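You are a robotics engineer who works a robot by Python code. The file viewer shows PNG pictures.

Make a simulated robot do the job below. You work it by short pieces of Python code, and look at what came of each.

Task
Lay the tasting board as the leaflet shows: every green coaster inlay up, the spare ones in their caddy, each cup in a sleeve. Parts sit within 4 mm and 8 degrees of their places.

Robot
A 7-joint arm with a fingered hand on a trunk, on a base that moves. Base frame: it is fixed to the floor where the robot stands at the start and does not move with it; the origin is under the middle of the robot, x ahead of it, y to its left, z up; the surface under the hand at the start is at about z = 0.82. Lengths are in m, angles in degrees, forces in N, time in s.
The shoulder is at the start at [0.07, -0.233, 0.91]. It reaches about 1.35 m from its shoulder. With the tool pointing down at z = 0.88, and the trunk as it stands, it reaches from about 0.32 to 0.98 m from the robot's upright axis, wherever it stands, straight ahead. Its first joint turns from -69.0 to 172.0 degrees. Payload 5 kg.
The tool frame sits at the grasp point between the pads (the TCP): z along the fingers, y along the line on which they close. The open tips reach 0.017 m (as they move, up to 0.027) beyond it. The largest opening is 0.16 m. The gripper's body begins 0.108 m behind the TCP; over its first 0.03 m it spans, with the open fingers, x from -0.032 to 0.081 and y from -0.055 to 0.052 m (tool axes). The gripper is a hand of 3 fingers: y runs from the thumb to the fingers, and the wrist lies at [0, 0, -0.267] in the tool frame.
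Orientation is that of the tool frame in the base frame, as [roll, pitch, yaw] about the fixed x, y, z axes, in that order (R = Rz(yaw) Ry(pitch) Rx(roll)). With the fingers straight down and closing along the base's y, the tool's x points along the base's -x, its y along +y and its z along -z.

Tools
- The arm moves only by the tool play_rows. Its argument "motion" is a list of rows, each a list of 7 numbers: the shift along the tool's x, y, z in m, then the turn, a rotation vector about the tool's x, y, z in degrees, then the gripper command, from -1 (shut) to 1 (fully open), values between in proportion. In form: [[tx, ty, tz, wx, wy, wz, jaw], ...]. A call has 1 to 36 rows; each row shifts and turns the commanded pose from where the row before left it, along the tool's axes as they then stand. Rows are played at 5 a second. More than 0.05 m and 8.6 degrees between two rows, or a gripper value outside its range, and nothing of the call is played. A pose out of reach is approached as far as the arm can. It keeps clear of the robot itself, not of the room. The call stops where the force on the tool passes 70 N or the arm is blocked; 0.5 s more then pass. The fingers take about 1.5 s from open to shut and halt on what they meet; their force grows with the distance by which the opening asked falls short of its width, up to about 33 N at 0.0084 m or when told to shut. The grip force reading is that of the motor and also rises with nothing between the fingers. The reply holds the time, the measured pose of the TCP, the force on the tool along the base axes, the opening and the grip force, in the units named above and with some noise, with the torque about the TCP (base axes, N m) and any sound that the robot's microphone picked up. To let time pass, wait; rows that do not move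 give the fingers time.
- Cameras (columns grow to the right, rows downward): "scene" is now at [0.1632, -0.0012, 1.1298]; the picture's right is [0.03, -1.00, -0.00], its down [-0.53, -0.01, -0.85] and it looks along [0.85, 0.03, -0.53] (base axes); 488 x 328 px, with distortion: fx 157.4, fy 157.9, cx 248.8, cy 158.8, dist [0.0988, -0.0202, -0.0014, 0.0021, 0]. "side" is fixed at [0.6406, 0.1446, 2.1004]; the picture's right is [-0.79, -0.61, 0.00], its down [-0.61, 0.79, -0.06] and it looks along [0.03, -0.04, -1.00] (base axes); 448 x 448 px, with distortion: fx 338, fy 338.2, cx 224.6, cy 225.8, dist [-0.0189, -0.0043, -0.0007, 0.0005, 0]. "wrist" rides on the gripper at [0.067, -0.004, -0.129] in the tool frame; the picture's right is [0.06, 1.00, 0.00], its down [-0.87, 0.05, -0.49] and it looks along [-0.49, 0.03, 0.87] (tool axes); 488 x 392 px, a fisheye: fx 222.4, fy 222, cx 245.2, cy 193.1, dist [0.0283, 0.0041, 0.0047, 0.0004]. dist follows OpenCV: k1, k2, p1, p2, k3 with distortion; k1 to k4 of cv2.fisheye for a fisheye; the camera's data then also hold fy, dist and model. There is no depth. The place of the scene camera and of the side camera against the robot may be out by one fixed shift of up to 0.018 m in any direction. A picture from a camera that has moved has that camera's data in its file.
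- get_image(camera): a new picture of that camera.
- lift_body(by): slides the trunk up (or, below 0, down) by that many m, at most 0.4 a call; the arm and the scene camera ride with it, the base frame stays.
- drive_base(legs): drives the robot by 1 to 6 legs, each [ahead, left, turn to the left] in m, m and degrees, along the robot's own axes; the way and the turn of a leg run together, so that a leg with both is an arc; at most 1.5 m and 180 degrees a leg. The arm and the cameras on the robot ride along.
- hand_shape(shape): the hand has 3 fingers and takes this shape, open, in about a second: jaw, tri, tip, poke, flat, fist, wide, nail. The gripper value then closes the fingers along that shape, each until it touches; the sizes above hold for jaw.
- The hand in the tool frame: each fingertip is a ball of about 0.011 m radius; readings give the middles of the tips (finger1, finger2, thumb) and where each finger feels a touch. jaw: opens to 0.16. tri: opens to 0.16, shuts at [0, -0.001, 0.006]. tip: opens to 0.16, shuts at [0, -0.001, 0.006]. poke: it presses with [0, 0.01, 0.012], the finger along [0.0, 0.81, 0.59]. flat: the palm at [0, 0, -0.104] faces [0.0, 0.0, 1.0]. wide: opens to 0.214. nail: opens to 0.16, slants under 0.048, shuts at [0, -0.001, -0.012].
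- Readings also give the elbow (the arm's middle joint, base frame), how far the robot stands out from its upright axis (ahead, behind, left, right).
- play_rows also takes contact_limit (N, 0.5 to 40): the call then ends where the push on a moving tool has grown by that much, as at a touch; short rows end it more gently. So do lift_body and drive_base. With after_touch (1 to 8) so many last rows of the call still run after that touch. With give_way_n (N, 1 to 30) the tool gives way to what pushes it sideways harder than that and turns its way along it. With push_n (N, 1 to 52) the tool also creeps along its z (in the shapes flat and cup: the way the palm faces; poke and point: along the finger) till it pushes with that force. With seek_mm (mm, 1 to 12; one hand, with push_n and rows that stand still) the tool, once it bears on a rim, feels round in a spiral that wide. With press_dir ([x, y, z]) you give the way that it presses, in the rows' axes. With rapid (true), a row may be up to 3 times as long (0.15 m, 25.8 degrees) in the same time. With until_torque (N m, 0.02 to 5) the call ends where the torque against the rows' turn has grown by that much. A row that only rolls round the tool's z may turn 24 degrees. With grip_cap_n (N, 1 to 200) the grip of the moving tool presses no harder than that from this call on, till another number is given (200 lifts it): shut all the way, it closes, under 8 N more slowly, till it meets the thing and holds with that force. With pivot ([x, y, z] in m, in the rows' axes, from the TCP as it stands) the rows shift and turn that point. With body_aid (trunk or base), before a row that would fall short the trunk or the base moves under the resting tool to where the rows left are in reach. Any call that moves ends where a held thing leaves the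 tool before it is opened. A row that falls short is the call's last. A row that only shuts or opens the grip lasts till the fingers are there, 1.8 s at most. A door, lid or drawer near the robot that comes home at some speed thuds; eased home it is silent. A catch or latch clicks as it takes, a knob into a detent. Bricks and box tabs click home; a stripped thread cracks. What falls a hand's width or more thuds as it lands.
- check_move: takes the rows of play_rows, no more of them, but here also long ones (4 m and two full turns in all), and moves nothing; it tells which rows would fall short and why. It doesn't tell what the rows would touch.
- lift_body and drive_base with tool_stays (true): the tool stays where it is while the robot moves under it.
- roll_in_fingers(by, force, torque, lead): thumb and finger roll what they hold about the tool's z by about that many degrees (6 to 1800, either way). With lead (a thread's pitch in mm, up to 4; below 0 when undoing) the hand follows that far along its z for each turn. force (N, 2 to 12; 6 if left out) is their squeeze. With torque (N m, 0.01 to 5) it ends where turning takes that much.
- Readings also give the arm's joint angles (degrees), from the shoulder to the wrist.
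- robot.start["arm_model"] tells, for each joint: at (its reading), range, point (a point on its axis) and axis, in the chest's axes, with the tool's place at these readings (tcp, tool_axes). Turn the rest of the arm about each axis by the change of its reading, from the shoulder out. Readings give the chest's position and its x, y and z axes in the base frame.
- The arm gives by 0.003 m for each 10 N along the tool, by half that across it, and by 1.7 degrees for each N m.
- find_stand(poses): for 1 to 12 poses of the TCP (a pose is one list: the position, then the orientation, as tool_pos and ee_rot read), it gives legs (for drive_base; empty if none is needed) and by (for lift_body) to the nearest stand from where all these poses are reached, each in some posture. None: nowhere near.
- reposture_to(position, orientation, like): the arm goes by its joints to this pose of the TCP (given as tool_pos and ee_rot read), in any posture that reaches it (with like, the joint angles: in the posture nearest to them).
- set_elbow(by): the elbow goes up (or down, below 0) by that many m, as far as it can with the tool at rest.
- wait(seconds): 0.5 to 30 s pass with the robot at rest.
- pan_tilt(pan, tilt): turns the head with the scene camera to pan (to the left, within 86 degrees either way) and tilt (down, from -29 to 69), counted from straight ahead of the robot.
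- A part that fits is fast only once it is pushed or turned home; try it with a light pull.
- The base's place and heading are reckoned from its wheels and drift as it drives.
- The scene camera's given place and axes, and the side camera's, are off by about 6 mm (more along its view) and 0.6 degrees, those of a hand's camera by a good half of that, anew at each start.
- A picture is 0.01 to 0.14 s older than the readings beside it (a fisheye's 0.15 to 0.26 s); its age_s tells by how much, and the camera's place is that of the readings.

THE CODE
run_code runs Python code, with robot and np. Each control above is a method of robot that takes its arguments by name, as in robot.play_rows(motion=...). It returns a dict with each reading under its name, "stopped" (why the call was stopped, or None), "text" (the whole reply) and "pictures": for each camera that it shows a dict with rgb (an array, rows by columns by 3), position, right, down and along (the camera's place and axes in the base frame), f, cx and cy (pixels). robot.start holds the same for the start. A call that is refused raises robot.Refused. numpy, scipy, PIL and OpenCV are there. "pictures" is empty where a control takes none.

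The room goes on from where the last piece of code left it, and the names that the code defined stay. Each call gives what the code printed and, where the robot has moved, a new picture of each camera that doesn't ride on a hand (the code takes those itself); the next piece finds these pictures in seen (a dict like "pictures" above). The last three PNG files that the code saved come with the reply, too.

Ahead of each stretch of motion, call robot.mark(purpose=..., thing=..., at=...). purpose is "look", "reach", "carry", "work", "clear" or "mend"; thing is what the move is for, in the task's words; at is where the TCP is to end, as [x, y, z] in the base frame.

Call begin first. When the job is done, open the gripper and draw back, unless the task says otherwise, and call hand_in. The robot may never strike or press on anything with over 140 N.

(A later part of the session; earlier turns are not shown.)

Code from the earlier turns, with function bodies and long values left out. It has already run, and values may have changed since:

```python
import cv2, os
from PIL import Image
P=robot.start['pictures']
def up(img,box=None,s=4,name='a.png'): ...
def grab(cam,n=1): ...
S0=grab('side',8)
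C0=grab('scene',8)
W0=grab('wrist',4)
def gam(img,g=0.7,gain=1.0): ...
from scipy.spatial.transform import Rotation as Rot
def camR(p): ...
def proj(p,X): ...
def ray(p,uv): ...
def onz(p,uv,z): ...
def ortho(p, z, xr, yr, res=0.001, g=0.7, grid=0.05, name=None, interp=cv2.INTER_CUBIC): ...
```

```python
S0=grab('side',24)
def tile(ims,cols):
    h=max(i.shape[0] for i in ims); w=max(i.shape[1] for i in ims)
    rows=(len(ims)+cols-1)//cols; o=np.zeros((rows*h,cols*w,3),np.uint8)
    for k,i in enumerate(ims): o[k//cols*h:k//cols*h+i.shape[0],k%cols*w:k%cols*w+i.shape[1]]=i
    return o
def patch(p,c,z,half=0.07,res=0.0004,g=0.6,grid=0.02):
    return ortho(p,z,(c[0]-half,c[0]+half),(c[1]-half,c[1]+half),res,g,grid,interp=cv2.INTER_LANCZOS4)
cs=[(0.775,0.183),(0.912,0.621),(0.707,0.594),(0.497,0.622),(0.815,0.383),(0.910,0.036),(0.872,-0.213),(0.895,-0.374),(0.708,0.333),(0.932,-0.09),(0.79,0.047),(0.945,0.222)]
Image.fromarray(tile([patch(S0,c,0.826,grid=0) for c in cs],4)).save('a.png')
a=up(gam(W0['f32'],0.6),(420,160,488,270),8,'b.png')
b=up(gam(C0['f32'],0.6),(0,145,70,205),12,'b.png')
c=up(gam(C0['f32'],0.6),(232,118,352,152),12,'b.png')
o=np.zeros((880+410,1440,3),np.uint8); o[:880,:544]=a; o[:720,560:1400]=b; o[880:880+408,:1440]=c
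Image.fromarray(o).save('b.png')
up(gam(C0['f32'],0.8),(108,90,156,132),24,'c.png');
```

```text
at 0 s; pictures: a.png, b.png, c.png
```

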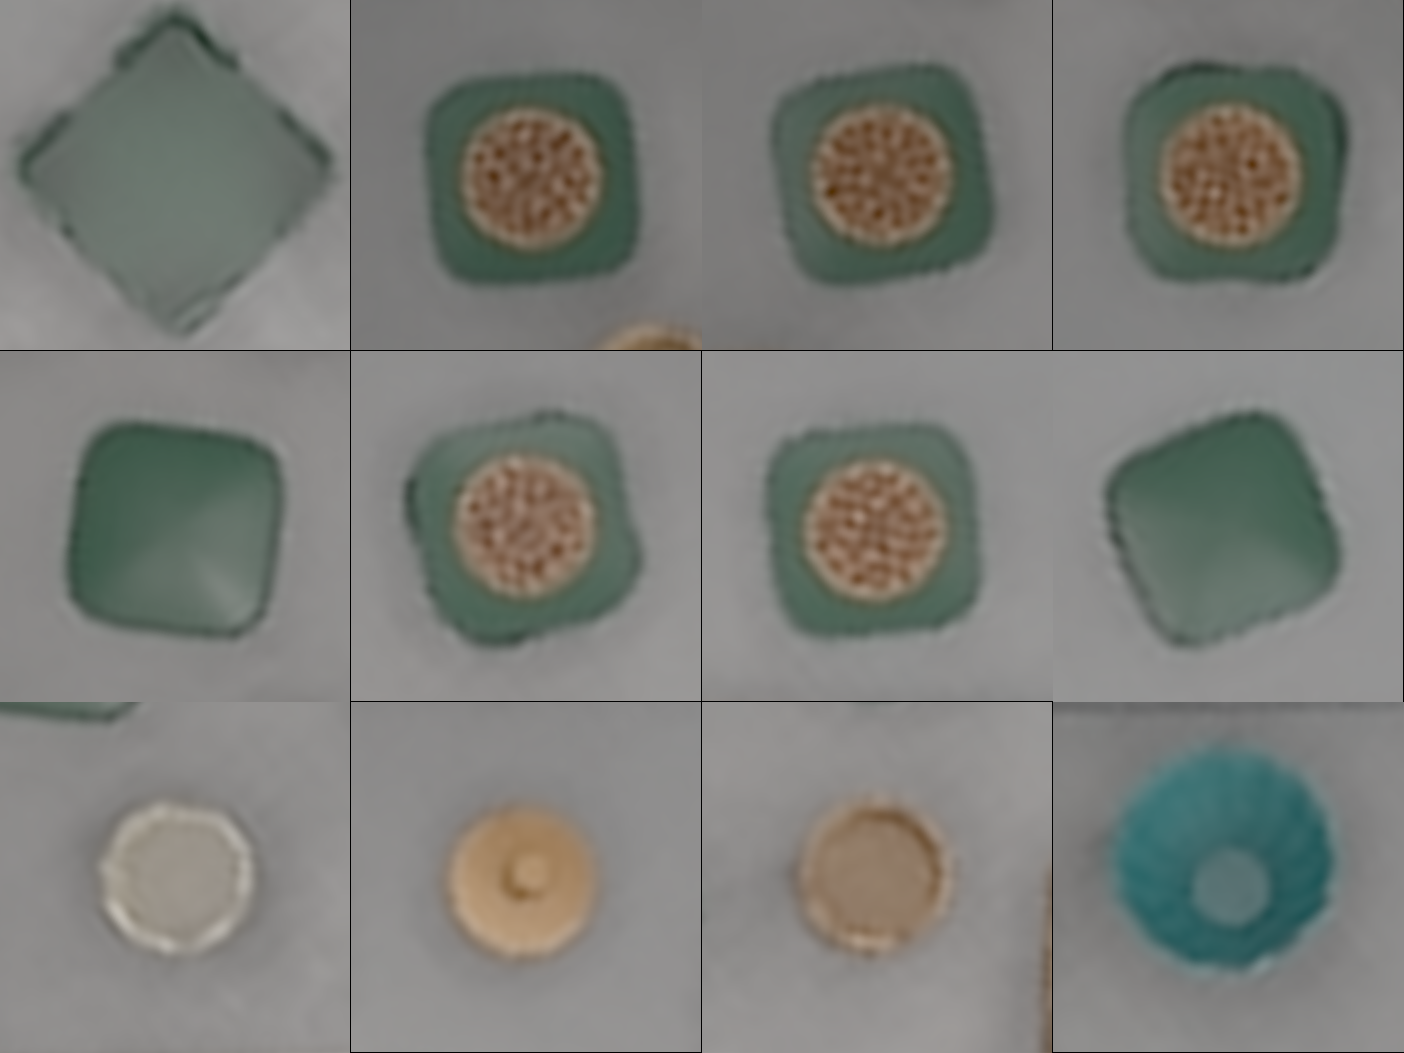

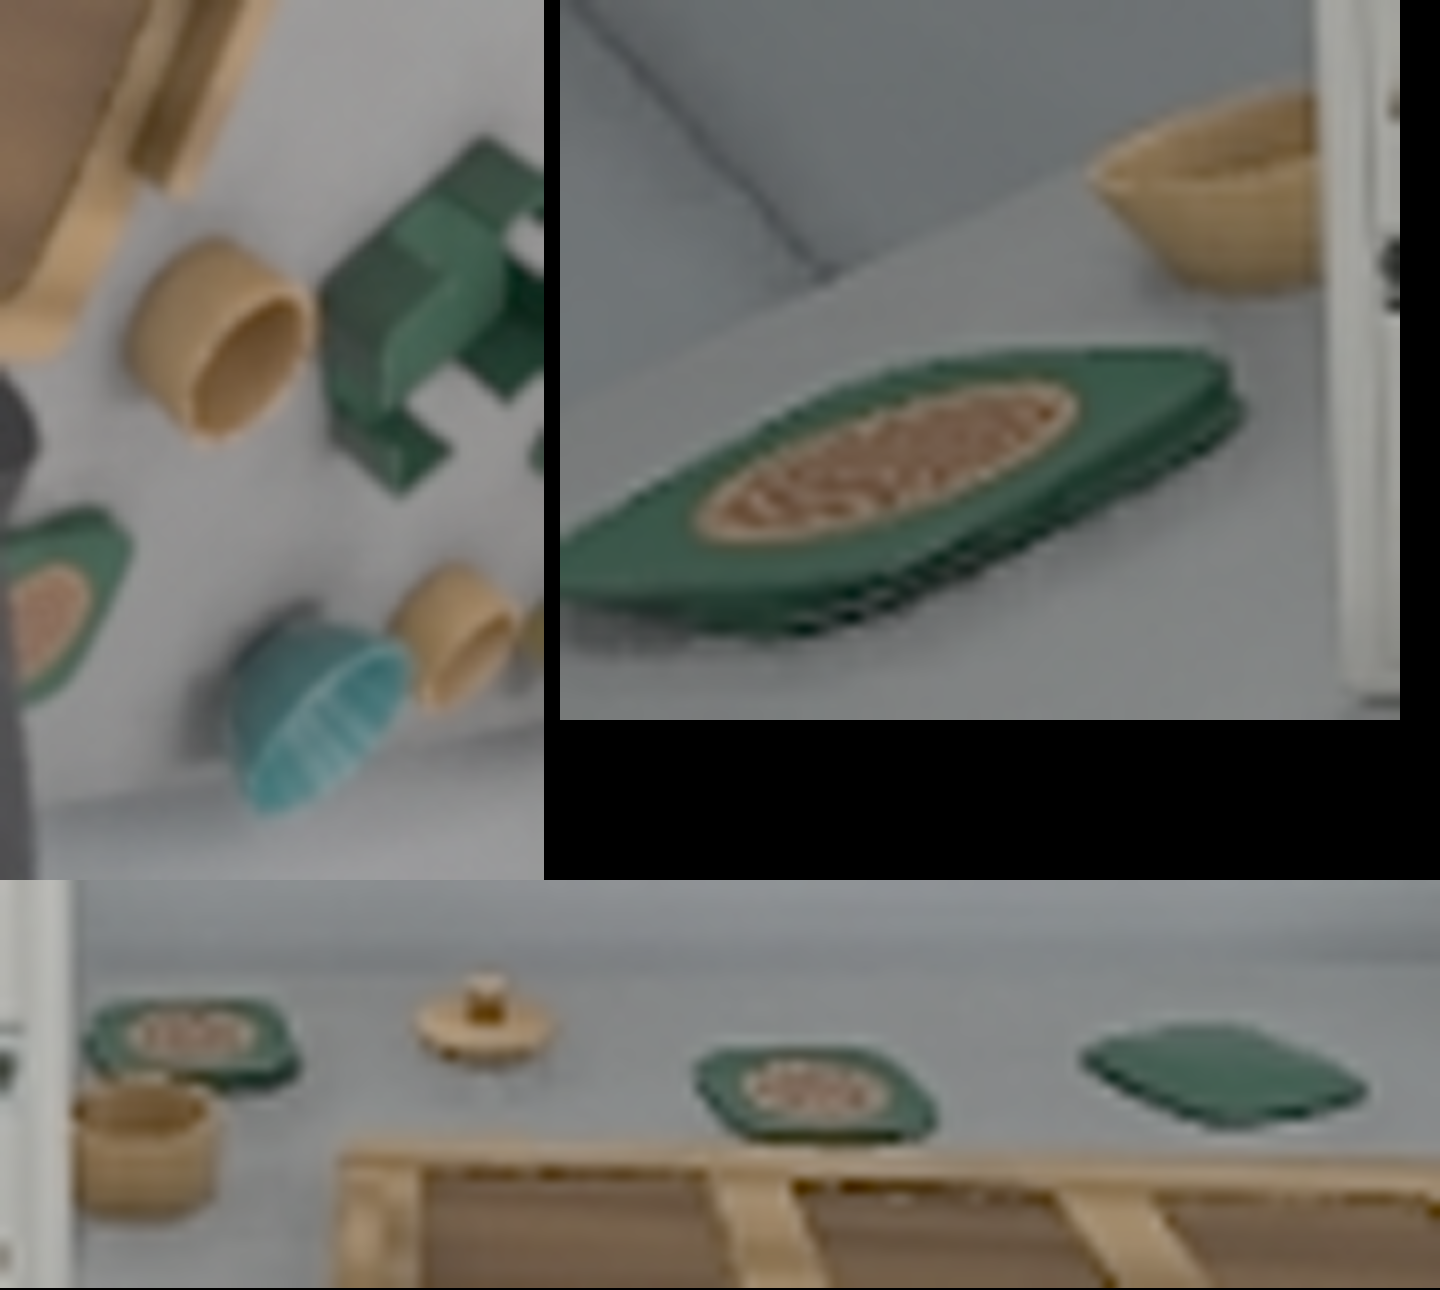

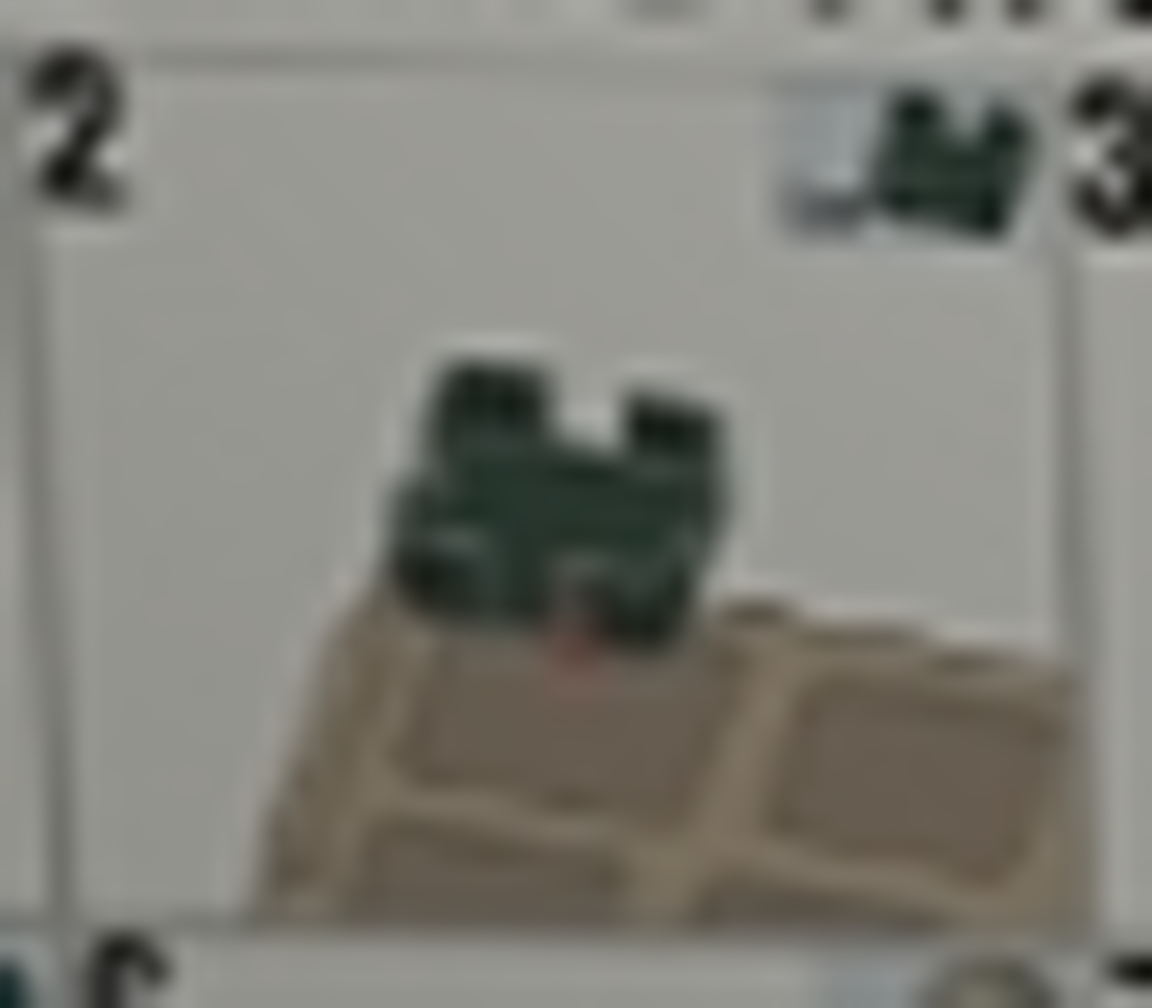

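```python
AM=robot.start['arm_model']
q0=np.array(AM['at']); PT=np.array(AM['point']); AX=np.array(AM['axis']); AX/=np.linalg.norm(AX,axis=1,keepdims=True)
RNG=np.array(AM['range']); T0=np.array(AM['tcp']); R0=np.array(AM['tool_axes']).T
U,_,Vt=np.linalg.svd(R0); R0=U@Vt
def rodr(a,t):
    K=np.array([[0,-a[2],a[1]],[a[2],0,-a[0]],[-a[1],a[0],0]]); return np.eye(3)+np.sin(t)*K+(1-np.cos(t))*K@K
def fk(q):
    R=np.eye(3); t=np.zeros(3); pts=[]; axs=[]
    for i in range(7):
        p=R@PT[i]+t; a=R@AX[i]; pts.append(p); axs.append(a)
        Ri=rodr(a,np.radians(q[i]-q0[i])); R=Ri@R; t=Ri@(t-p)+p
    return R@T0+t, R@R0, np.array(pts), np.array(axs)
p,R,pts,axs=fk(np.zeros(7)); print(p,R,pts,axs,sep='\n')
def eul(R): return Rot.from_matrix(R).as_euler('xyz',degrees=True)
def Rof(e): return Rot.from_euler('xyz',e,degrees=True).as_matrix()
# leaflet top corners by triangulation
def tri(ps,uvs):
    A=np.zeros((3,3)); b=np.zeros(3)
    for p,uv in zip(ps,uvs):
        v=ray(p,np.array(uv,float)); M=np.eye(3)-np.outer(v,v); A+=M; b+=M@p['position']
    X=np.linalg.solve(A,b); return X,[np.round(proj(p,X)-uv,1) for p,uv in zip(ps,uvs)]
print(tri([S0,C0],[proj(S0,[0.578,0.553,0.82]),(58.6,76.5)]))
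print(tri([S0,C0],[proj(S0,[0.591,0.019,0.82]),(236.6,80.8)]))
poses=[[0.91,0.62,0.83,180,0,180],[0.50,0.62,0.83,180,0,180],[0.895,-0.374,0.83,180,0,180],[0.43,-0.435,0.87,180,0,180],[0.945,0.222,0.86,180,0,180],[0.42,-0.055,0.87,180,0,180]]
print(robot.find_stand(poses=poses)['text'])
print(robot.check_move(motion=[[0,0.3,0,0,0,0,1]]))
```

```text
[ 0.0712 -0.235  -1.3451]
[[-0.0001  1.      0.0028]
 [ 1.      0.0001 -0.0043]
 [-0.0043  0.0028 -1.    ]]
[[ 0.0673 -0.1413  0.0014]
 [ 0.0673 -0.2292  0.0017]
 [ 0.0678 -0.23   -0.1668]
 [ 0.1066 -0.2316 -0.5598]
 [ 0.0702 -0.2334 -0.9841]
 [ 0.0704 -0.2338 -1.0784]
 [ 0.0706 -0.234  -1.1334]]
[[ 0.     -1.      0.0044]
 [-1.     -0.     -0.003 ]
 [ 0.0029 -0.0043 -1.    ]
 [ 0.0001 -1.      0.0043]
 [-1.     -0.0001 -0.0029]
 [ 0.0001 -1.      0.0043]
 [ 0.0028 -0.0043 -1.    ]]
(array([0.5934, 0.4675, 1.079 ]), [array([-0.1, -1.3]), array([-2.6, -0.4])])
(array([0.6011, 0.0445, 1.0806]), [array([ 0., -0.]), array([-0.,  0.])])
legs: [[0.15, 0.375, 0.0]]
by: -0.1
{'stopped': None, 'text': 'would fall short: row 1 (row 1: joint 2, 5 at its end (1 is at the shoulder); short by 0.18 m and 1.0 degrees; another posture of the arm reaches the last pose; with body_aid the robot looks for a place from which the rows are in reach)\nfingertips at the last pose, as now bent (base frame): [[0.64, -0.068, 1.045], [0.67, -0.068, 1.045], [0.655, -0.25, 1.047]]', 'would fall short': 'row 1 (row 1: joint 2, 5 at its end (1 is at the shoulder); short by 0.18 m and 1.0 degrees; another posture of the arm reaches the last pose; with body_aid the robot looks for a place from which the rows are in reach)', 'fingertips at the last pose, as now bent (base frame)': [[0.64, -0.068, 1.045], [0.67, -0.068, 1.045], [0.655, -0.25, 1.047]], 'pictures':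 {}}
at 0 s; pictures: scene, side
```

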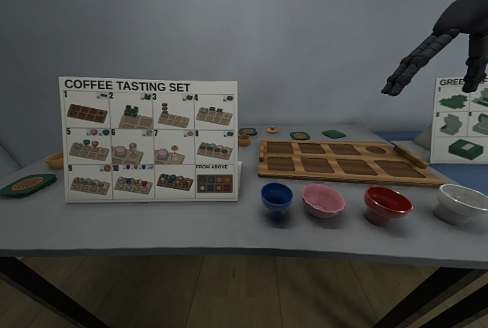

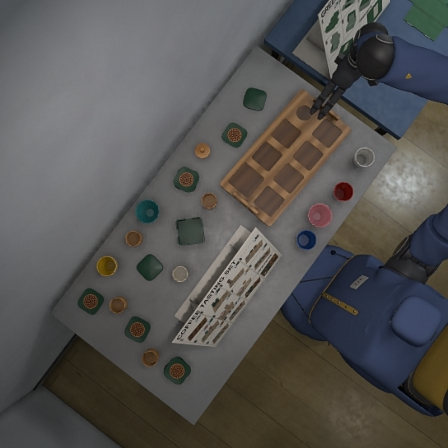

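```python
def Rdown(yaw,tilt=0):
    # yaw: 0 = start orientation (camera toward robot, fingers at +y); tilt about tool y
    R=Rot.from_euler('z',yaw,degrees=True).as_matrix()@np.diag([-1.,1,-1])
    return R@Rot.from_euler('y',tilt,degrees=True).as_matrix()
MID=RNG.mean(1); HALF=(RNG[:,1]-RNG[:,0])/2
def ik(p,R,q,iters=60,ns=0.3):
    q=np.array(q,float)
    for it in range(iters):
        pp,RR,pts,axs=fk(q)
        e=np.r_[p-pp,0.3*Rot.from_matrix(R@RR.T).as_rotvec()]
        J=np.vstack([np.cross(axs,pp-pts).T,0.3*axs.T])
        u=(q-MID)/HALF
        Jp=J.T@np.linalg.inv(J@J.T+1e-4*np.eye(6))
        g=-ns*u**5*(it<iters-8)
        dq=Jp@e+(np.eye(7)-Jp@J)@g
        m=np.abs(dq).max()
        if m>0.25: dq*=0.25/m
        q=np.clip(q+np.degrees(dq),RNG[:,0],RNG[:,1])
    pp,RR,pts,axs=fk(q)
    err=np.linalg.norm(p-pp)+0.3*np.linalg.norm(Rot.from_matrix(R@RR.T).as_rotvec())
    return q,err,pts
def segd_leaf(pts):
    # min distance of the arm axis points to leaflet sheet
    L=np.array([[0.445+0.155*s,y,0.82+0.26*s] for s in np.linspace(0,1,8) for y in np.linspace(0.044,0.468,20)])
    A=np.vstack([np.linspace(pts[i],pts[j],12) for i,j in[(1,3),(3,4),(4,5)]])
    return np.linalg.norm(A[:,None]-L[None],axis=2).min()
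T={'A':(0.912,0.621),'B':(0.707,0.594),'C':(0.497,0.622),'D':(0.815,0.383),'jar':(0.708,0.333),'caddy':(0.775,0.183),'teal':(0.945,0.222),'E':(0.91,0.036),'G':(0.895,-0.374),'round':(0.71,-0.44),'p1':(0.6,-0.09),'white':(0.43,-0.435),'blue':(0.42,-0.055)}
for bx,by,h in[(0.0,0.35,0.3),(0.0,0.35,0.45),(0.0,0.35,0.6),(0.06,0.4,0.45)]:
    ch=np.array([0.003+bx,-0.004+by,0.91+h]); print('stand',bx,by,h)
    for k,c in T.items():
        q,err,pts=ik(np.array([c[0],c[1],0.835])-ch,Rdown(0),[20,100,30,60,-60,20,27])
        print('  %6s'%k,np.round(q),'err %.3f'%err,'margin %.0f'%np.min(np.minimum(q-RNG[:,0],RNG[:,1]-q)),'elbow',np.round(pts[3]+ch,2),'leaf %.2f'%segd_leaf(pts+ch))
```

```text
stand 0.0 0.35 0.3
       A [-66. 147.  62.  82. -59.  19.  88.] err 0.706 margin 0 elbow [ 0.52 -0.16  1.4 ] leaf 0.31
       B [-66. 147.  67. 104. -61.  11. 103.] err 0.549 margin 0 elbow [ 0.52 -0.16  1.4 ] leaf 0.22
       C [-66. 147.  73. 124. -62.   3. 127.] err 0.560 margin 0 elbow [ 0.52 -0.16  1.4 ] leaf 0.14
       D [-66. 147.  60.  95. -62.  15.  80.] err 0.340 margin 0 elbow [ 0.52 -0.16  1.4 ] leaf 0.26
     jar [-66. 147.  61. 109. -63.  10.  86.] err 0.208 margin 0 elbow [ 0.52 -0.16  1.4 ] leaf 0.16
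   caddy [-66. 147.  52. 102. -60.  14.  71.] err 0.065 margin 0 elbow [ 0.52 -0.16  1.39] leaf 0.18
    teal [-66. 147.  51.  77. -60.  24.  60.] err 0.296 margin 0 elbow [ 0.52 -0.16  1.39] leaf 0.29
       E [-66. 147.  43.  80. -57.  25.  51.] err 0.078 margin 0 elbow [ 0.52 -0.17  1.39] leaf 0.26
       G [-66. 143.  12.  58. -39.  47.  30.] err 0.000 margin 0 elbow [ 0.5  -0.21  1.37] leaf 0.37
   round [ 103.   70. -113.   73.  -82.    7.    2.] err 0.000 margin 2 elbow [ 0.29 -0.4   1.25] leaf 0.48
      p1 [-43. 129.  20. 122. -51.   9.  56.] err 0.000 margin 18 elbow [ 0.34 -0.31  1.45] leaf 0.14
   white [-66.  79.  72. 106. -84.  -3.   5.] err 0.150 margin 0 elbow [ 0.01 -0.44  1.17] leaf 0.50
    blue [-32. 122.   9. 144. -53.  -3.  65.] err 0.007 margin 0 elbow [ 0.26 -0.35  1.46] leaf 0.19
stand 0.0 0.35 0.45
       A [-66. 147.  56.  84. -51.  12.  90.] err 0.785 margin 0 elbow [ 0.52 -0.16  1.54] leaf 0.41
       B [-66. 147.  59. 105. -53.   2. 103.] err 0.646 margin 0 elbow [ 0.52 -0.16  1.55] leaf 0.29
       C [-66. 147.  63. 125. -56. -10. 127.] err 0.673 margin 0 elbow [ 0.52 -0.16  1.55] leaf 0.22
       D [  90.   12. -112.   81.  -68.    4.   70.] err 0.000 margin 16 elbow [0.63 0.03 1.35] leaf 0.22
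     jar [  91.   20. -113.  100.  -67.   -3.   79.] err 0.000 margin 17 elbow [ 0.61 -0.05  1.36] leaf 0.11
   caddy [  90.   32. -112.   95.  -68.   -1.   62.] err 0.000 margin 16 elbow [ 0.56 -0.15  1.35] leaf 0.18
    teal [  88.   17. -111.   62.  -70.    9.   46.] err 0.000 margin 14 elbow [ 0.62 -0.02  1.33] leaf 0.24
       E [  88.   33. -110.   70.  -70.    6.   38.] err 0.000 margin 14 elbow [ 0.56 -0.16  1.34] leaf 0.25
       G [  82.   43. -104.   34.  -74.   13.   -7.] err 0.000 margin 10 elbow [ 0.5  -0.24  1.3 ] leaf 0.36
   round [ 81.  69. -99.  69. -73.   3.   1.] err 0.000 margin 11 elbow [ 0.3  -0.39  1.32] leaf 0.49
      p1 [-60. 133.  18. 117. -38.  -0.  56.] err 0.000 margin 6 elbow [ 0.42 -0.29  1.53] leaf 0.14
   white [-47.  76.  36. 101. -81. -11.   1.] err 0.000 margin 3 elbow [ 0.01 -0.43  1.27] leaf 0.50
    blue [-57. 126.  11. 137. -39. -18.  60.] err 0.000 margin 7 elbow [ 0.37 -0.33  1.52] leaf 0.19
stand 0.0 0.35 0.6
       A [ 53. -22. -22.  23. -28. -78. -32.] err 0.000 margin 1 elbow [0.5  0.34 1.23] leaf 0.12
       B [  74.   -6. -107.   67.  -70.   -9.   74.] err 0.000 margin 14 elbow [0.6  0.21 1.35] leaf 0.17
       C [-66. 147.  55. 124. -51. -23. 125.] err 0.819 margin 0 elbow [ 0.52 -0.16  1.69] leaf 0.32
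       D [  75.   11. -105.   69.  -68.   -7.   59.] err 0.000 margin 16 elbow [0.61 0.05 1.36] leaf 0.22
     jar [  75.   20. -108.   89.  -67.  -13.   69.] err 0.000 margin 17 elbow [ 0.59 -0.04  1.36] leaf 0.11
   caddy [  74.   30. -104.   84.  -66.  -11.   53.] err 0.000 margin 18 elbow [ 0.55 -0.14  1.37] leaf 0.18
    teal [ 73.  13. -98.  46. -70.  -3.  33.] err 0.000 margin 14 elbow [0.6  0.02 1.34] leaf 0.24
       E [ 73.  30. -99.  57. -68.  -3.  28.] err 0.000 margin 16 elbow [ 0.55 -0.13  1.36] leaf 0.26
       G [ 49.  30.  12.  26. -46. -77. -75.] err 0.000 margin 24 elbow [ 0.46 -0.17  1.22] leaf 0.29
   round [ 59.  62. -82.  57. -66.  -1.  -7.] err 0.000 margin 18 elbow [ 0.33 -0.36  1.37] leaf 0.49
      p1 [ 60.  63. -91. 104. -66. -19.  37.] err 0.000 margin 18 elbow [ 0.32 -0.37  1.37] leaf 0.14
   white [-10.  86. -28.  93. -52.  -5.   2.] err 0.000 margin 32 elbow [ 0.09 -0.44  1.46] leaf 0.50
    blue [ 40.  71. -79. 123. -66. -32.  44.] err 0.000 margin 18 elbow [ 0.22 -0.4   1.35] leaf 0.19
stand 0.06 0.4 0.45
       A [  87.   -9. -111.   55.  -71.   10.   66.] err 0.000 margin 13 elbow [0.68 0.29 1.32] leaf 0.25
       B [-66. 147.  59. 111. -53.  -2. 106.] err 0.570 margin 0 elbow [ 0.58 -0.11  1.55] leaf 0.28
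       C [-66. 147.  63. 132. -57. -15. 132.] err 0.630 margin 0 elbow [ 0.58 -0.11  1.55] leaf 0.21
       D [  91.   19. -113.   94.  -68.   -0.   74.] err 0.000 margin 16 elbow [0.67 0.02 1.36] leaf 0.22
     jar [-66. 147.  47. 115. -49.  -2.  88.] err 0.255 margin 0 elbow [ 0.58 -0.12  1.54] leaf 0.20
   caddy [  90.   40. -111.  104.  -69.   -5.   64.] err 0.000 margin 15 elbow [ 0.58 -0.16  1.35] leaf 0.18
    teal [  89.   26. -111.   76.  -69.    5.   51.] err 0.000 margin 15 elbow [ 0.65 -0.05  1.34] leaf 0.26
       E [  88.   42. -109.   81.  -70.    2.   40.] err 0.000 margin 14 elbow [ 0.57 -0.18  1.34] leaf 0.26
       G [  83.   52. -104.   44.  -73.   11.   -6.] err 0.000 margin 11 elbow [ 0.5  -0.26  1.31] leaf 0.37
   round [ 76.  75. -93.  70. -73.   2.  -4.] err 0.000 margin 11 elbow [ 0.31 -0.37  1.32] leaf 0.48
      p1 [-54. 125.  11. 121. -39.  -4.  50.] err 0.000 margin 12 elbow [ 0.42 -0.29  1.53] leaf 0.14
   white [-54.  70.  47.  98. -84. -12.  -8.] err 0.000 margin 0 elbow [ 0.01 -0.37  1.25] leaf 0.50
    blue [-46. 112.   1. 139. -45. -21.  50.] err 0.000 margin 5 elbow [ 0.31 -0.35  1.48] leaf 0.19
at 0 s; pictures: none, as the robot has not moved
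```

```python
T['yellow']=(0.94,0.47); T['sl4']=(0.605,0.645); T['p4']=(0.585,-0.43); T['cadp']=(0.725,-0.1)
def Rz(a): return Rot.from_euler('z',a,degrees=True).as_matrix()
for bx,by,th,h in[(0.0,0.32,30,0.5),(0.0,0.32,30,0.58),(0.0,0.30,20,0.52)]:
    ch=np.array([bx,by,0.91+h]); print('stand',bx,by,th,h); Rb=Rz(th)
    for k,c in T.items():
      s=''
      for z in (0.835,1.0):
        q,err,pts=ik(Rb.T@(np.array([c[0],c[1],z])-ch),Rb.T@Rdown(0),[70,40,-100,80,-65,0,27])
        W=pts@Rb.T+ch
        s+=' | %s e%.3f m%2.0f el%s lf%.2f'%(np.round(q).astype(int),err,np.min(np.minimum(q-RNG[:,0],RNG[:,1]-q)),np.round(W[3],2),segd_leaf(W))
      print('%6s'%k,s)
```

```text
69  -72   15   77] e0.000 m12 el[0.72 0.25 1.48] lf0.38
     B  | [  85   29 -110   94  -68   -6   95] e0.000 m16 el[0.73 0.2  1.36] lf0.17 | [ 102   29 -115  103  -69    6  102] e0.000 m15 el[0.73 0.19 1.5 ] lf0.25
     C  | [  85   19 -113  112  -68  -13  121] e0.000 m16 el[0.72 0.29 1.36] lf0.18 | [ 103   19 -113  120  -67    2  129] e0.000 m17 el[0.71 0.29 1.52] lf0.26
     D  | [  82   49 -106   96  -69   -7   76] e0.000 m15 el[0.71 0.   1.35] lf0.22 | [ 102   51 -115  104  -73    4   82] e0.000 m11 el[ 0.71 -0.01  1.48] lf0.28
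   jar  | [  80   56 -105  112  -70  -14   84] e0.000 m14 el[ 0.69 -0.06  1.35] lf0.11 | [ 103   58 -114  121  -75   -1   91] e0.000 m 9 el[ 0.68 -0.08  1.47] lf0.22
 caddy  | [ 73  70 -97 107 -70 -12  65] e0.000 m14 el[ 0.62 -0.18  1.35] lf0.18 | [ 100   73 -110  115  -80   -1   71] e0.000 m 4 el[ 0.61 -0.2   1.44] lf0.26
  teal  | [  80   58 -102   80  -69   -2   53] e0.000 m15 el[ 0.68 -0.08  1.35] lf0.28 | [ 101   60 -113   88  -76    6   58] e0.000 m 8 el[ 0.68 -0.09  1.46] lf0.38
     E  | [ 71  73 -93  85 -69  -3  41] e0.000 m15 el[ 0.6  -0.21  1.35] lf0.28 | [  97   77 -106   92  -81    2   45] e0.000 m 3 el[ 0.58 -0.23  1.43] lf0.36
     G  | [ 49  85 -79  56 -64  13   3] e0.000 m20 el[ 0.51 -0.29  1.37] lf0.41 | [ 50  92 -61  61 -82   6   0] e0.000 m 2 el[ 0.48 -0.32  1.42] lf0.45
 round  | [ 26 104 -83  81 -36  20  19] e0.000 m43 el[ 0.42 -0.34  1.5 ] lf0.47 | [ 26 115 -73  88 -46  25  16] e0.000 m32 el[ 0.36 -0.34  1.61] lf0.53
    p1  | [ 29 102 -74 122 -46 -12  47] e0.000 m22 el[ 0.42 -0.34  1.49] lf0.14 | [ 24 117 -58 131 -52   0  52] e0.000 m13 el[ 0.37 -0.33  1.62] lf0.23
 white  | [   9  114 -103  105    3    9   25] e0.000 m33 el[ 0.4  -0.32  1.61] lf0.50 | [  33  134 -101  113  -26   16   14] e0.000 m13 el[ 0.21 -0.32  1.71] lf0.54
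  blue  | [ 16 106 -81 139 -29 -29  48] e0.000 m 5 el[ 0.42 -0.33  1.53] lf0.19 | [ 31 124 -75 144 -45 -14  55] e0.111 m 0 el[ 0.29 -0.33  1.66] lf0.27
yellow  | [  83   36 -106   70  -69    2   65] e0.000 m15 el[0.73 0.13 1.35] lf0.28 | [ 100   37 -115   78  -72   12   71] e0.000 m12 el[0.73 0.11 1.48] lf0.38
   sl4  | [  85   22 -111  100  -68   -8  108] e0.000 m16 el[0.72 0.27 1.36] lf0.18 | [ 103   22 -114  108  -68    5  115] e0.000 m16 el[0.72 0.26 1.51] lf0.26
    p4  | [ 22 111 -93  95 -21  15  24] e0.000 m36 el[ 0.38 -0.34  1.57] lf0.47 | [ 36 124 -87 102 -41  19  17] e0.000 m23 el[ 0.27 -0.35  1.65] lf0.51
  cadp  | [ 36  95 -70 107 -57  -6  42] e0.000 m27 el[ 0.46 -0.33  1.43] lf0.19 | [ 12 111 -41 116 -56   7  48] e0.000 m28 el[ 0.43 -0.31  1.59] lf0.27
stand 0.0 0.32 30 0.58
     A  | [  76   19 -102   52  -68    0   64] e0.000 m16 el[0.7  0.28 1.35] lf0.28 | [  91   23 -112   66  -71   10   74] e0.000 m13 el[0.73 0.26 1.49] lf0.39
     B  | [  76   28 -106   88  -67  -11   90] e0.000 m17 el[0.72 0.2  1.36] lf0.17 | [  94   29 -113   99  -69    0   99] e0.000 m15 el[0.73 0.2  1.51] lf0.25
     C  | [  76   19 -111  105  -68  -19  115] e0.000 m16 el[0.7  0.28 1.35] lf0.17 | [  95   19 -114  117  -68   -6  126] e0.000 m16 el[0.72 0.3  1.52] lf0.26
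     D  | [  73   48 -101   90  -66  -11   71] e0.000 m18 el[0.7  0.01 1.37] lf0.22 | [  93   50 -111  101  -71   -1   80] e0.000 m13 el[ 0.71 -0.01  1.5 ] lf0.28
   jar  | [  69   55 -100  106  -67  -18   79] e0.000 m17 el[ 0.68 -0.06  1.36] lf0.11 | [  92   57 -110  117  -72   -7   88] e0.000 m12 el[ 0.69 -0.07  1.49] lf0.22
 caddy  | [ 62  67 -91 101 -65 -15  61] e0.000 m19 el[ 0.62 -0.17  1.38] lf0.18 | [  87   72 -104  112  -75   -7   69] e0.000 m 9 el[ 0.61 -0.19  1.47] lf0.26
  teal  | [ 70  55 -96  74 -66  -5  49] e0.000 m18 el[ 0.68 -0.06  1.37] lf0.29 | [  90   59 -108   85  -73    2   56] e0.000 m11 el[ 0.68 -0.09  1.49] lf0.39
     E  | [ 61  70 -88  80 -64  -5  39] e0.000 m20 el[ 0.6  -0.19  1.39] lf0.29 | [ 84  76 -99  90 -75  -1  44] e0.000 m 9 el[ 0.59 -0.22  1.47] lf0.36
     G  | [ 44  80 -80  50 -57  16   4] e0.000 m27 el[ 0.53 -0.27  1.4 ] lf0.43 | [ 54  89 -74  60 -73  10   2] e0.000 m11 el[ 0.49 -0.31  1.48] lf0.50
 round  | [ 17  97 -80  76 -29  20  21] e0.000 m50 el[ 0.45 -0.33  1.53] lf0.48 | [ 30 110 -80  85 -43  21  16] e0.000 m37 el[ 0.38 -0.35  1.63] lf0.53
    p1  | [ 24  96 -75 116 -40 -15  44] e0.000 m28 el[ 0.45 -0.33  1.52] lf0.14 | [ 29 109 -67 127 -51  -7  50] e0.000 m17 el[ 0.39 -0.34  1.63] lf0.23
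 white  | [ -8 105 -94 100  12   6  30] e0.000 m42 el[ 0.46 -0.32  1.61] lf0.50 | [  27  125 -106  110  -14   12   18] e0.000 m22 el[ 0.29 -0.33  1.75] lf0.54
  blue  | [  8  98 -79 132 -23 -32  44] e0.000 m12 el[ 0.45 -0.33  1.53] lf0.19 | [ 25 115 -81 144 -37 -23  51] e0.028 m 0 el[ 0.36 -0.34  1.68] lf0.27
yellow  | [  75   34 -101   63  -67   -2   60] e0.000 m17 el[0.72 0.15 1.36] lf0.30 | [  92   37 -111   75  -71    7   69] e0.000 m13 el[0.73 0.12 1.49] lf0.39
   sl4  | [  77   21 -108   94  -68  -14  102] e0.000 m16 el[0.71 0.27 1.36] lf0.18 | [  94   22 -113  105  -68   -1  112] e0.000 m16 el[0.72 0.27 1.52] lf0.26
    p4  | [  8 104 -87  90 -11  14  28] e0.000 m43 el[ 0.44 -0.33  1.59] lf0.47 | [ 34 119 -92  99 -33  16  19] e0.000 m28 el[ 0.31 -0.35  1.69] lf0.51
  cadp  | [ 33  90 -74 102 -50  -8  39] e0.000 m34 el[ 0.48 -0.32  1.47] lf0.19 | [ 31 100 -58 112 -62  -1  44] e0.000 m22 el[ 0.44 -0.34  1.56] lf0.27
stand 0.0 0.3 20 0.52
     A  | [  80    3 -106   41  -71    6   60] e0.000 m13 el[0.66 0.3  1.33] lf0.25 | [  95    6 -116   55  -72   19   71] e0.000 m12 el[0.68 0.28 1.47] lf0.38
     B  | [  83   14 -110   84  -68   -4   91] e0.000 m16 el[0.69 0.2  1.36] lf0.17 | [ 100   14 -114   93  -68    8   99] e0.000 m16 el[0.69 0.19 1.51] lf0.25
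     C  | [  84    6 -113  103  -68  -11  115] e0.000 m16 el[0.68 0.27 1.36] lf0.18 | [ 101    6 -112  112  -66    3  124] e0.000 m18 el[0.67 0.27 1.53] lf0.26
     D  | [  82   33 -108   87  -68   -5   74] e0.000 m16 el[0.69 0.01 1.36] lf0.22 | [ 100   35 -114   96  -70    6   81] e0.000 m14 el[ 0.69 -0.    1.5 ] lf0.28
   jar  | [  81   41 -108  105  -68  -12   83] e0.000 m16 el[ 0.67 -0.06  1.36] lf0.11 | [ 101   41 -115  114  -71    1   91] e0.000 m13 el[ 0.67 -0.07  1.5 ] lf0.22
 caddy  | [  79   54 -104  101  -68  -11   66] e0.000 m16 el[ 0.62 -0.18  1.35] lf0.18 | [ 100   56 -113  109  -74    1   73] e0.000 m10 el[ 0.61 -0.19  1.48] lf0.26
  teal  | [  81   41 -104   72  -68    0   52] e0.000 m16 el[ 0.67 -0.06  1.35] lf0.27 | [  98   43 -114   81  -73    9   58] e0.000 m11 el[ 0.67 -0.08  1.48] lf0.39
     E  | [  77   58 -100   80  -68   -3   42] e0.000 m16 el[ 0.6  -0.21  1.35] lf0.28 | [  98   60 -112   88  -75    5   47] e0.000 m 9 el[ 0.59 -0.23  1.46] lf0.36
     G  | [ 67  72 -91  53 -67   8   3] e0.000 m17 el[ 0.5  -0.32  1.35] lf0.43 | [  91   78 -103   61  -80    6    4] e0.000 m 4 el[ 0.47 -0.35  1.43] lf0.48
 round  | [ 37  92 -73  79 -55   8  10] e0.000 m29 el[ 0.35 -0.41  1.43] lf0.49 | [ 14 105 -46  87 -60  16  14] e0.000 m24 el[ 0.33 -0.41  1.55] lf0.53
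    p1  | [ 44  87 -76 119 -62 -17  48] e0.000 m22 el[ 0.38 -0.4   1.39] lf0.14 | [ 42  94 -55 128 -78  -6  55] e0.000 m 6 el[ 0.34 -0.42  1.45] lf0.23
 white  | [ 18 111 -89 108 -19   4  19] e0.000 m36 el[ 0.28 -0.41  1.59] lf0.50 | [ 36 126 -87 115 -40  10  15] e0.000 m21 el[ 0.14 -0.4   1.67] lf0.54
  blue  | [ 26  92 -74 137 -52 -31  55] e0.000 m 7 el[ 0.35 -0.42  1.42] lf0.19 | [ 14 108 -46 144 -58 -15  66] e0.094 m 0 el[ 0.32 -0.4   1.59] lf0.26
yellow  | [  82   19 -107   57  -69    4   60] e0.000 m15 el[0.7  0.15 1.34] lf0.27 | [  97   21 -115   68  -71   15   68] e0.000 m13 el[0.7  0.13 1.48] lf0.39
   sl4  | [  84    8 -111   90  -68   -6  102] e0.000 m16 el[0.68 0.26 1.36] lf0.18 | [ 100    8 -113   99  -67    7  111] e0.000 m17 el[0.68 0.25 1.52] lf0.26
    p4  | [ 28 103 -78  96 -40   7  18] e0.000 m44 el[ 0.3  -0.43  1.51] lf0.47 | [ 26 115 -68 103 -48  14  19] e0.000 m32 el[ 0.25 -0.41  1.62] lf0.51
  cadp  | [ 59  80 -85 104 -67 -11  41] e0.000 m17 el[ 0.44 -0.37  1.37] lf0.19 | [ 83  85 -92 111 -82  -4  46] e0.000 m 2 el[ 0.41 -0.38  1.42] lf0.27
at 0 s; pictures: none, as the robot has not moved
```

```python
C0=grab('scene',16); W0=grab('wrist',8)
def show(r,keys=('stopped','time_s','tool_pos','ee_rot','contact_force','torque','grip_width','finger_force','joint angles','elbow')):
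    print(' | '.join('%s: %s'%(k,r.get(k)) for k in keys))
robot.mark(purpose='reach',thing='caddy',at=[0.775,0.183,1.05])
r=robot.lift_body(by=0.2); show(r)
C1=grab('scene',8); W1=grab('wrist',6)
r=robot.drive_base(legs=[[-0.07,0.32,25]]); print(r['text'])
C2=grab('scene',12); W2=grab('wrist',6)
up(gam(C1['f32'],0.7),None,3,'a.png'); up(gam(C2['f32'],0.7),None,3,'b.png'); up(gam(W2['f32'],0.7),None,3,'c.png');
```

```text
stopped: None | time_s: 3.0 | tool_pos: [0.6576, -0.4603, 1.2483] | ee_rot: [179.7, 0.4, 180.0] | contact_force: [-0.1, 0.3, -0.1] | torque: [-0.03, 0.01, 0.02] | grip_width: 0.16 | finger_force: 0.1 | joint angles: [-13.2, 146.8, 24.0, 94.3, -83.9, 54.1, 27.4] | elbow: [0.2132, -0.5298, 1.5685]
time_s: 5.0
tool_pos: [0.6543, 0.1494, 1.2502]
ee_rot: [-180.0, 0.3, -155.5]
contact_force: [-0.2, 1.2, 0.3]
torque: [-0.1, -0.03, 0.04]
grip_width: 0.1601
finger_force: 0.0
shape: jaw
fingertips: [[0.0157, 0.0904, 0.0056], [-0.0144, 0.0897, 0.006], [-0.0002, -0.0919, 0.0049]]
joint angles: [-13.3, 146.8, 23.7, 94.1, -84.0, 54.1, 26.9]
elbow: [0.2782, -0.0983, 1.5664]
trunk travel left (down, up): [-0.499, 0.441]
robot x, y, heading: [-0.1328, 0.2899, 24.7]
stands out: [0.712, 0.28, 0.28, 0.626]
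chest position: [-0.1278, 0.2949, 1.1091]
chest axes: [[0.9097, 0.4153, -0.0028], [-0.4153, 0.9097, 0.0001], [0.0026, 0.001, 1.0]]
head pan, tilt: [2.0, 32.0]
at 5 s; pictures: scene, side, a.png, b.png, c.png
```

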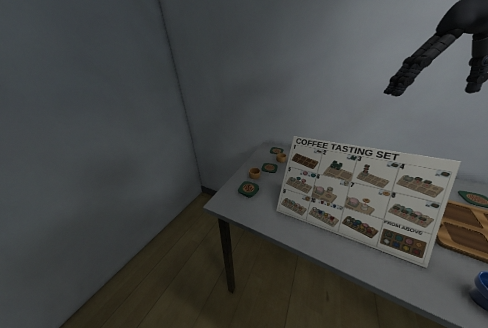

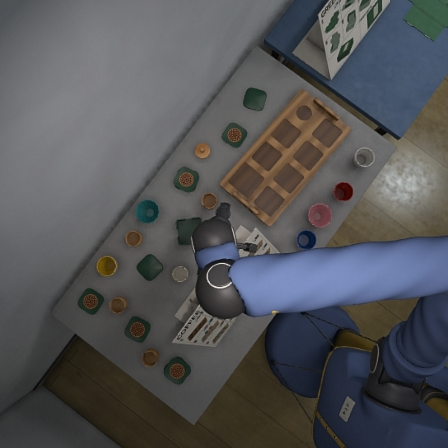

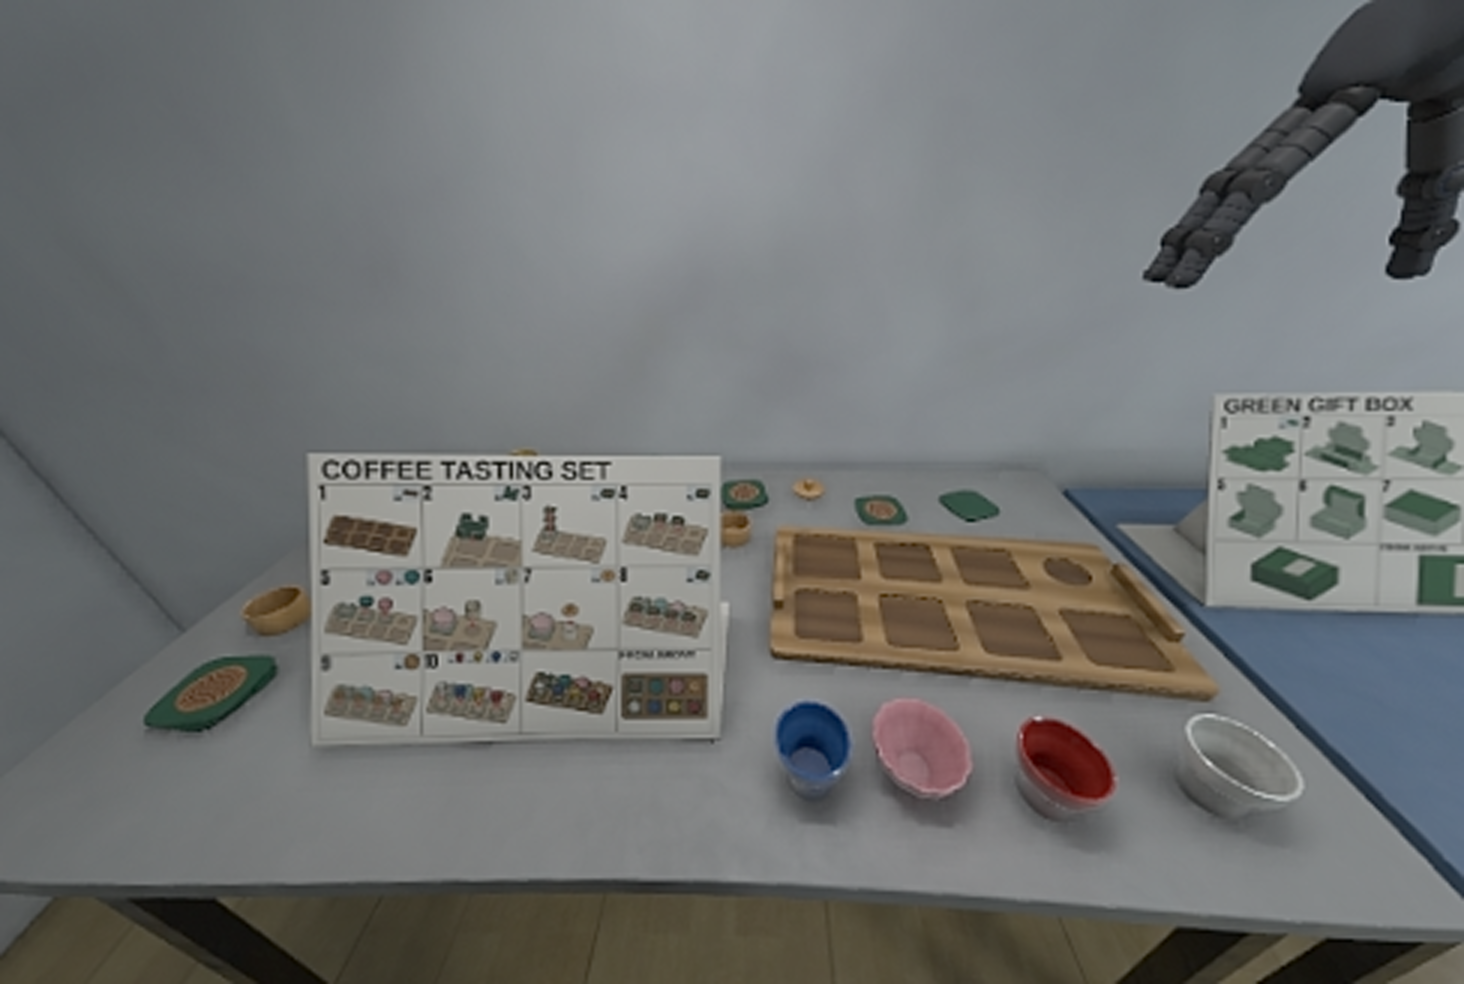

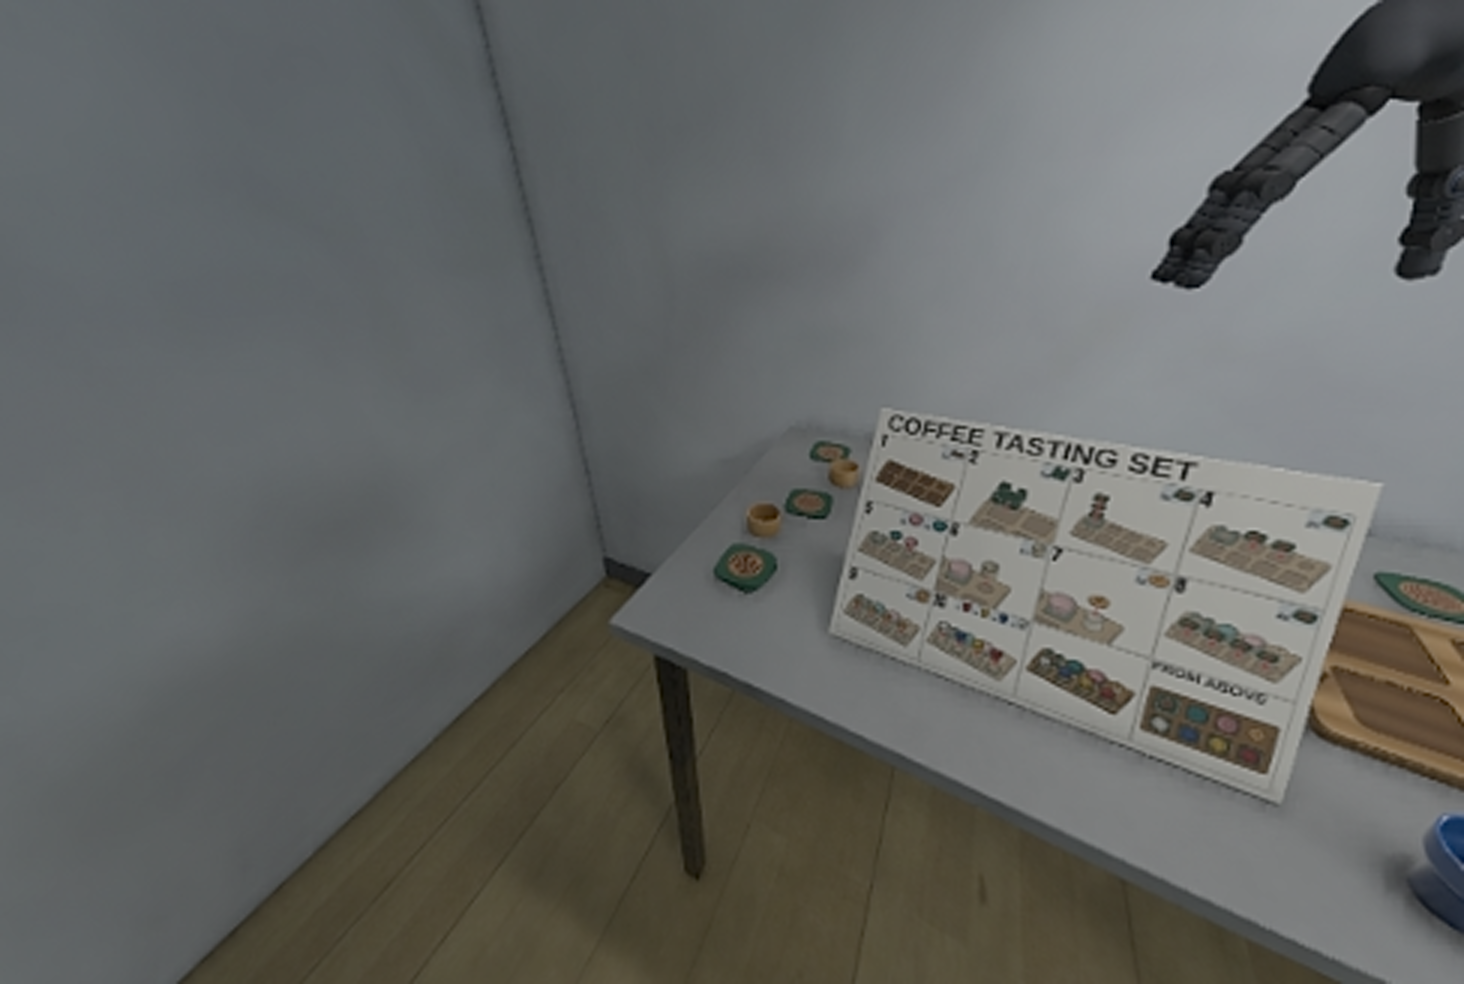

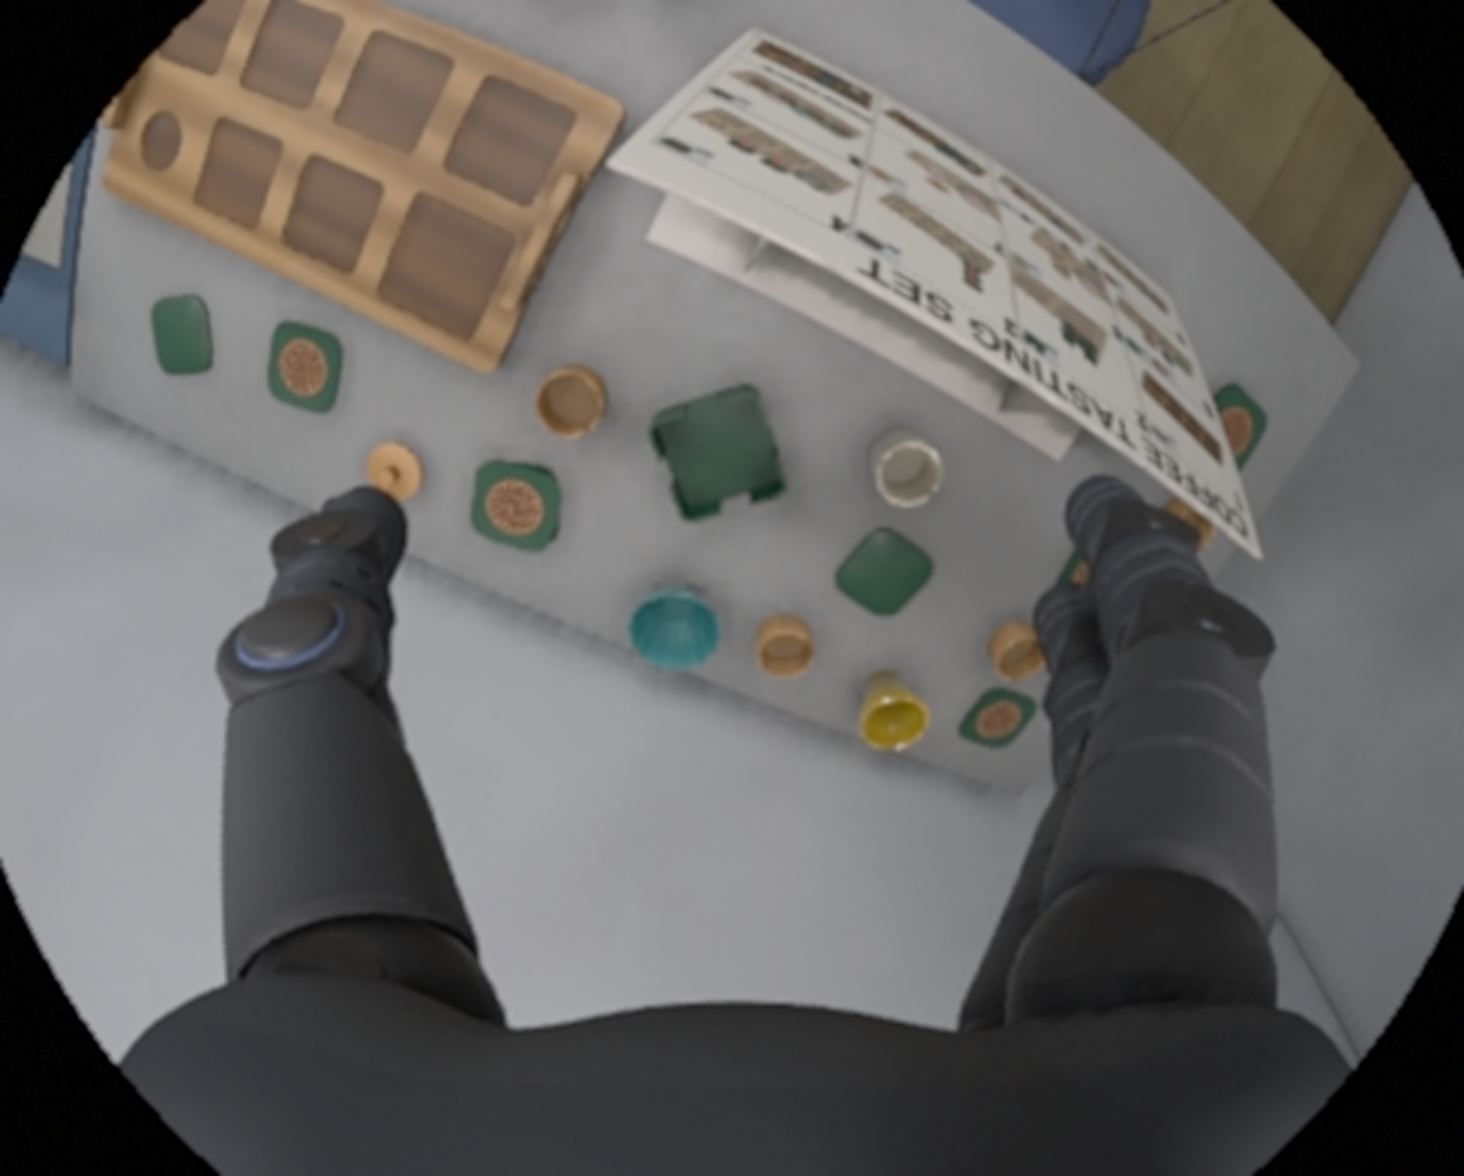

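```python
r=robot.drive_base(legs=[[0.135,-0.02,0]]); show(r,('stopped','tool_pos','robot x, y, heading'))
W3=grab('wrist',8); C3=grab('scene',10)
r=robot.lift_body(by=0.38); show(r,('stopped','tool_pos','ee_rot','chest position','chest axes','robot x, y, heading','trunk travel left (down, up)'))
r=robot.pan_tilt(pan=-45,tilt=55); show(r,('stopped','head pan, tilt'))
C4=grab('scene',10); S1=grab('side',6)
up(gam(C3['f32'],0.7),(250,110,488,310),6,'a.png'); up(gam(C4['f32'],0.7),None,3,'b.png'); up(gam(W3['f32'],0.6),(160,70,330,240),8,'c.png');
```

```text
stopped: None | tool_pos: [0.7879, 0.1885, 1.2496] | robot x, y, heading: [-0.0029, 0.3331, 24.4]
stopped: None | tool_pos: [0.7858, 0.1873, 1.6297] | ee_rot: [180.0, 0.4, -155.5] | chest position: [0.0036, 0.3272, 1.4891] | chest axes: [[0.9091, 0.4166, -0.0031], [-0.4166, 0.9091, 0.0045], [0.0047, -0.0028, 1.0]] | robot x, y, heading: [-0.0033, 0.333, 24.4] | trunk travel left (down, up): [-0.879, 0.061]
stopped: None | head pan, tilt: [-45.0, 54.9]
at 14 s; pictures: scene, side, a.png, b.png, c.png
```

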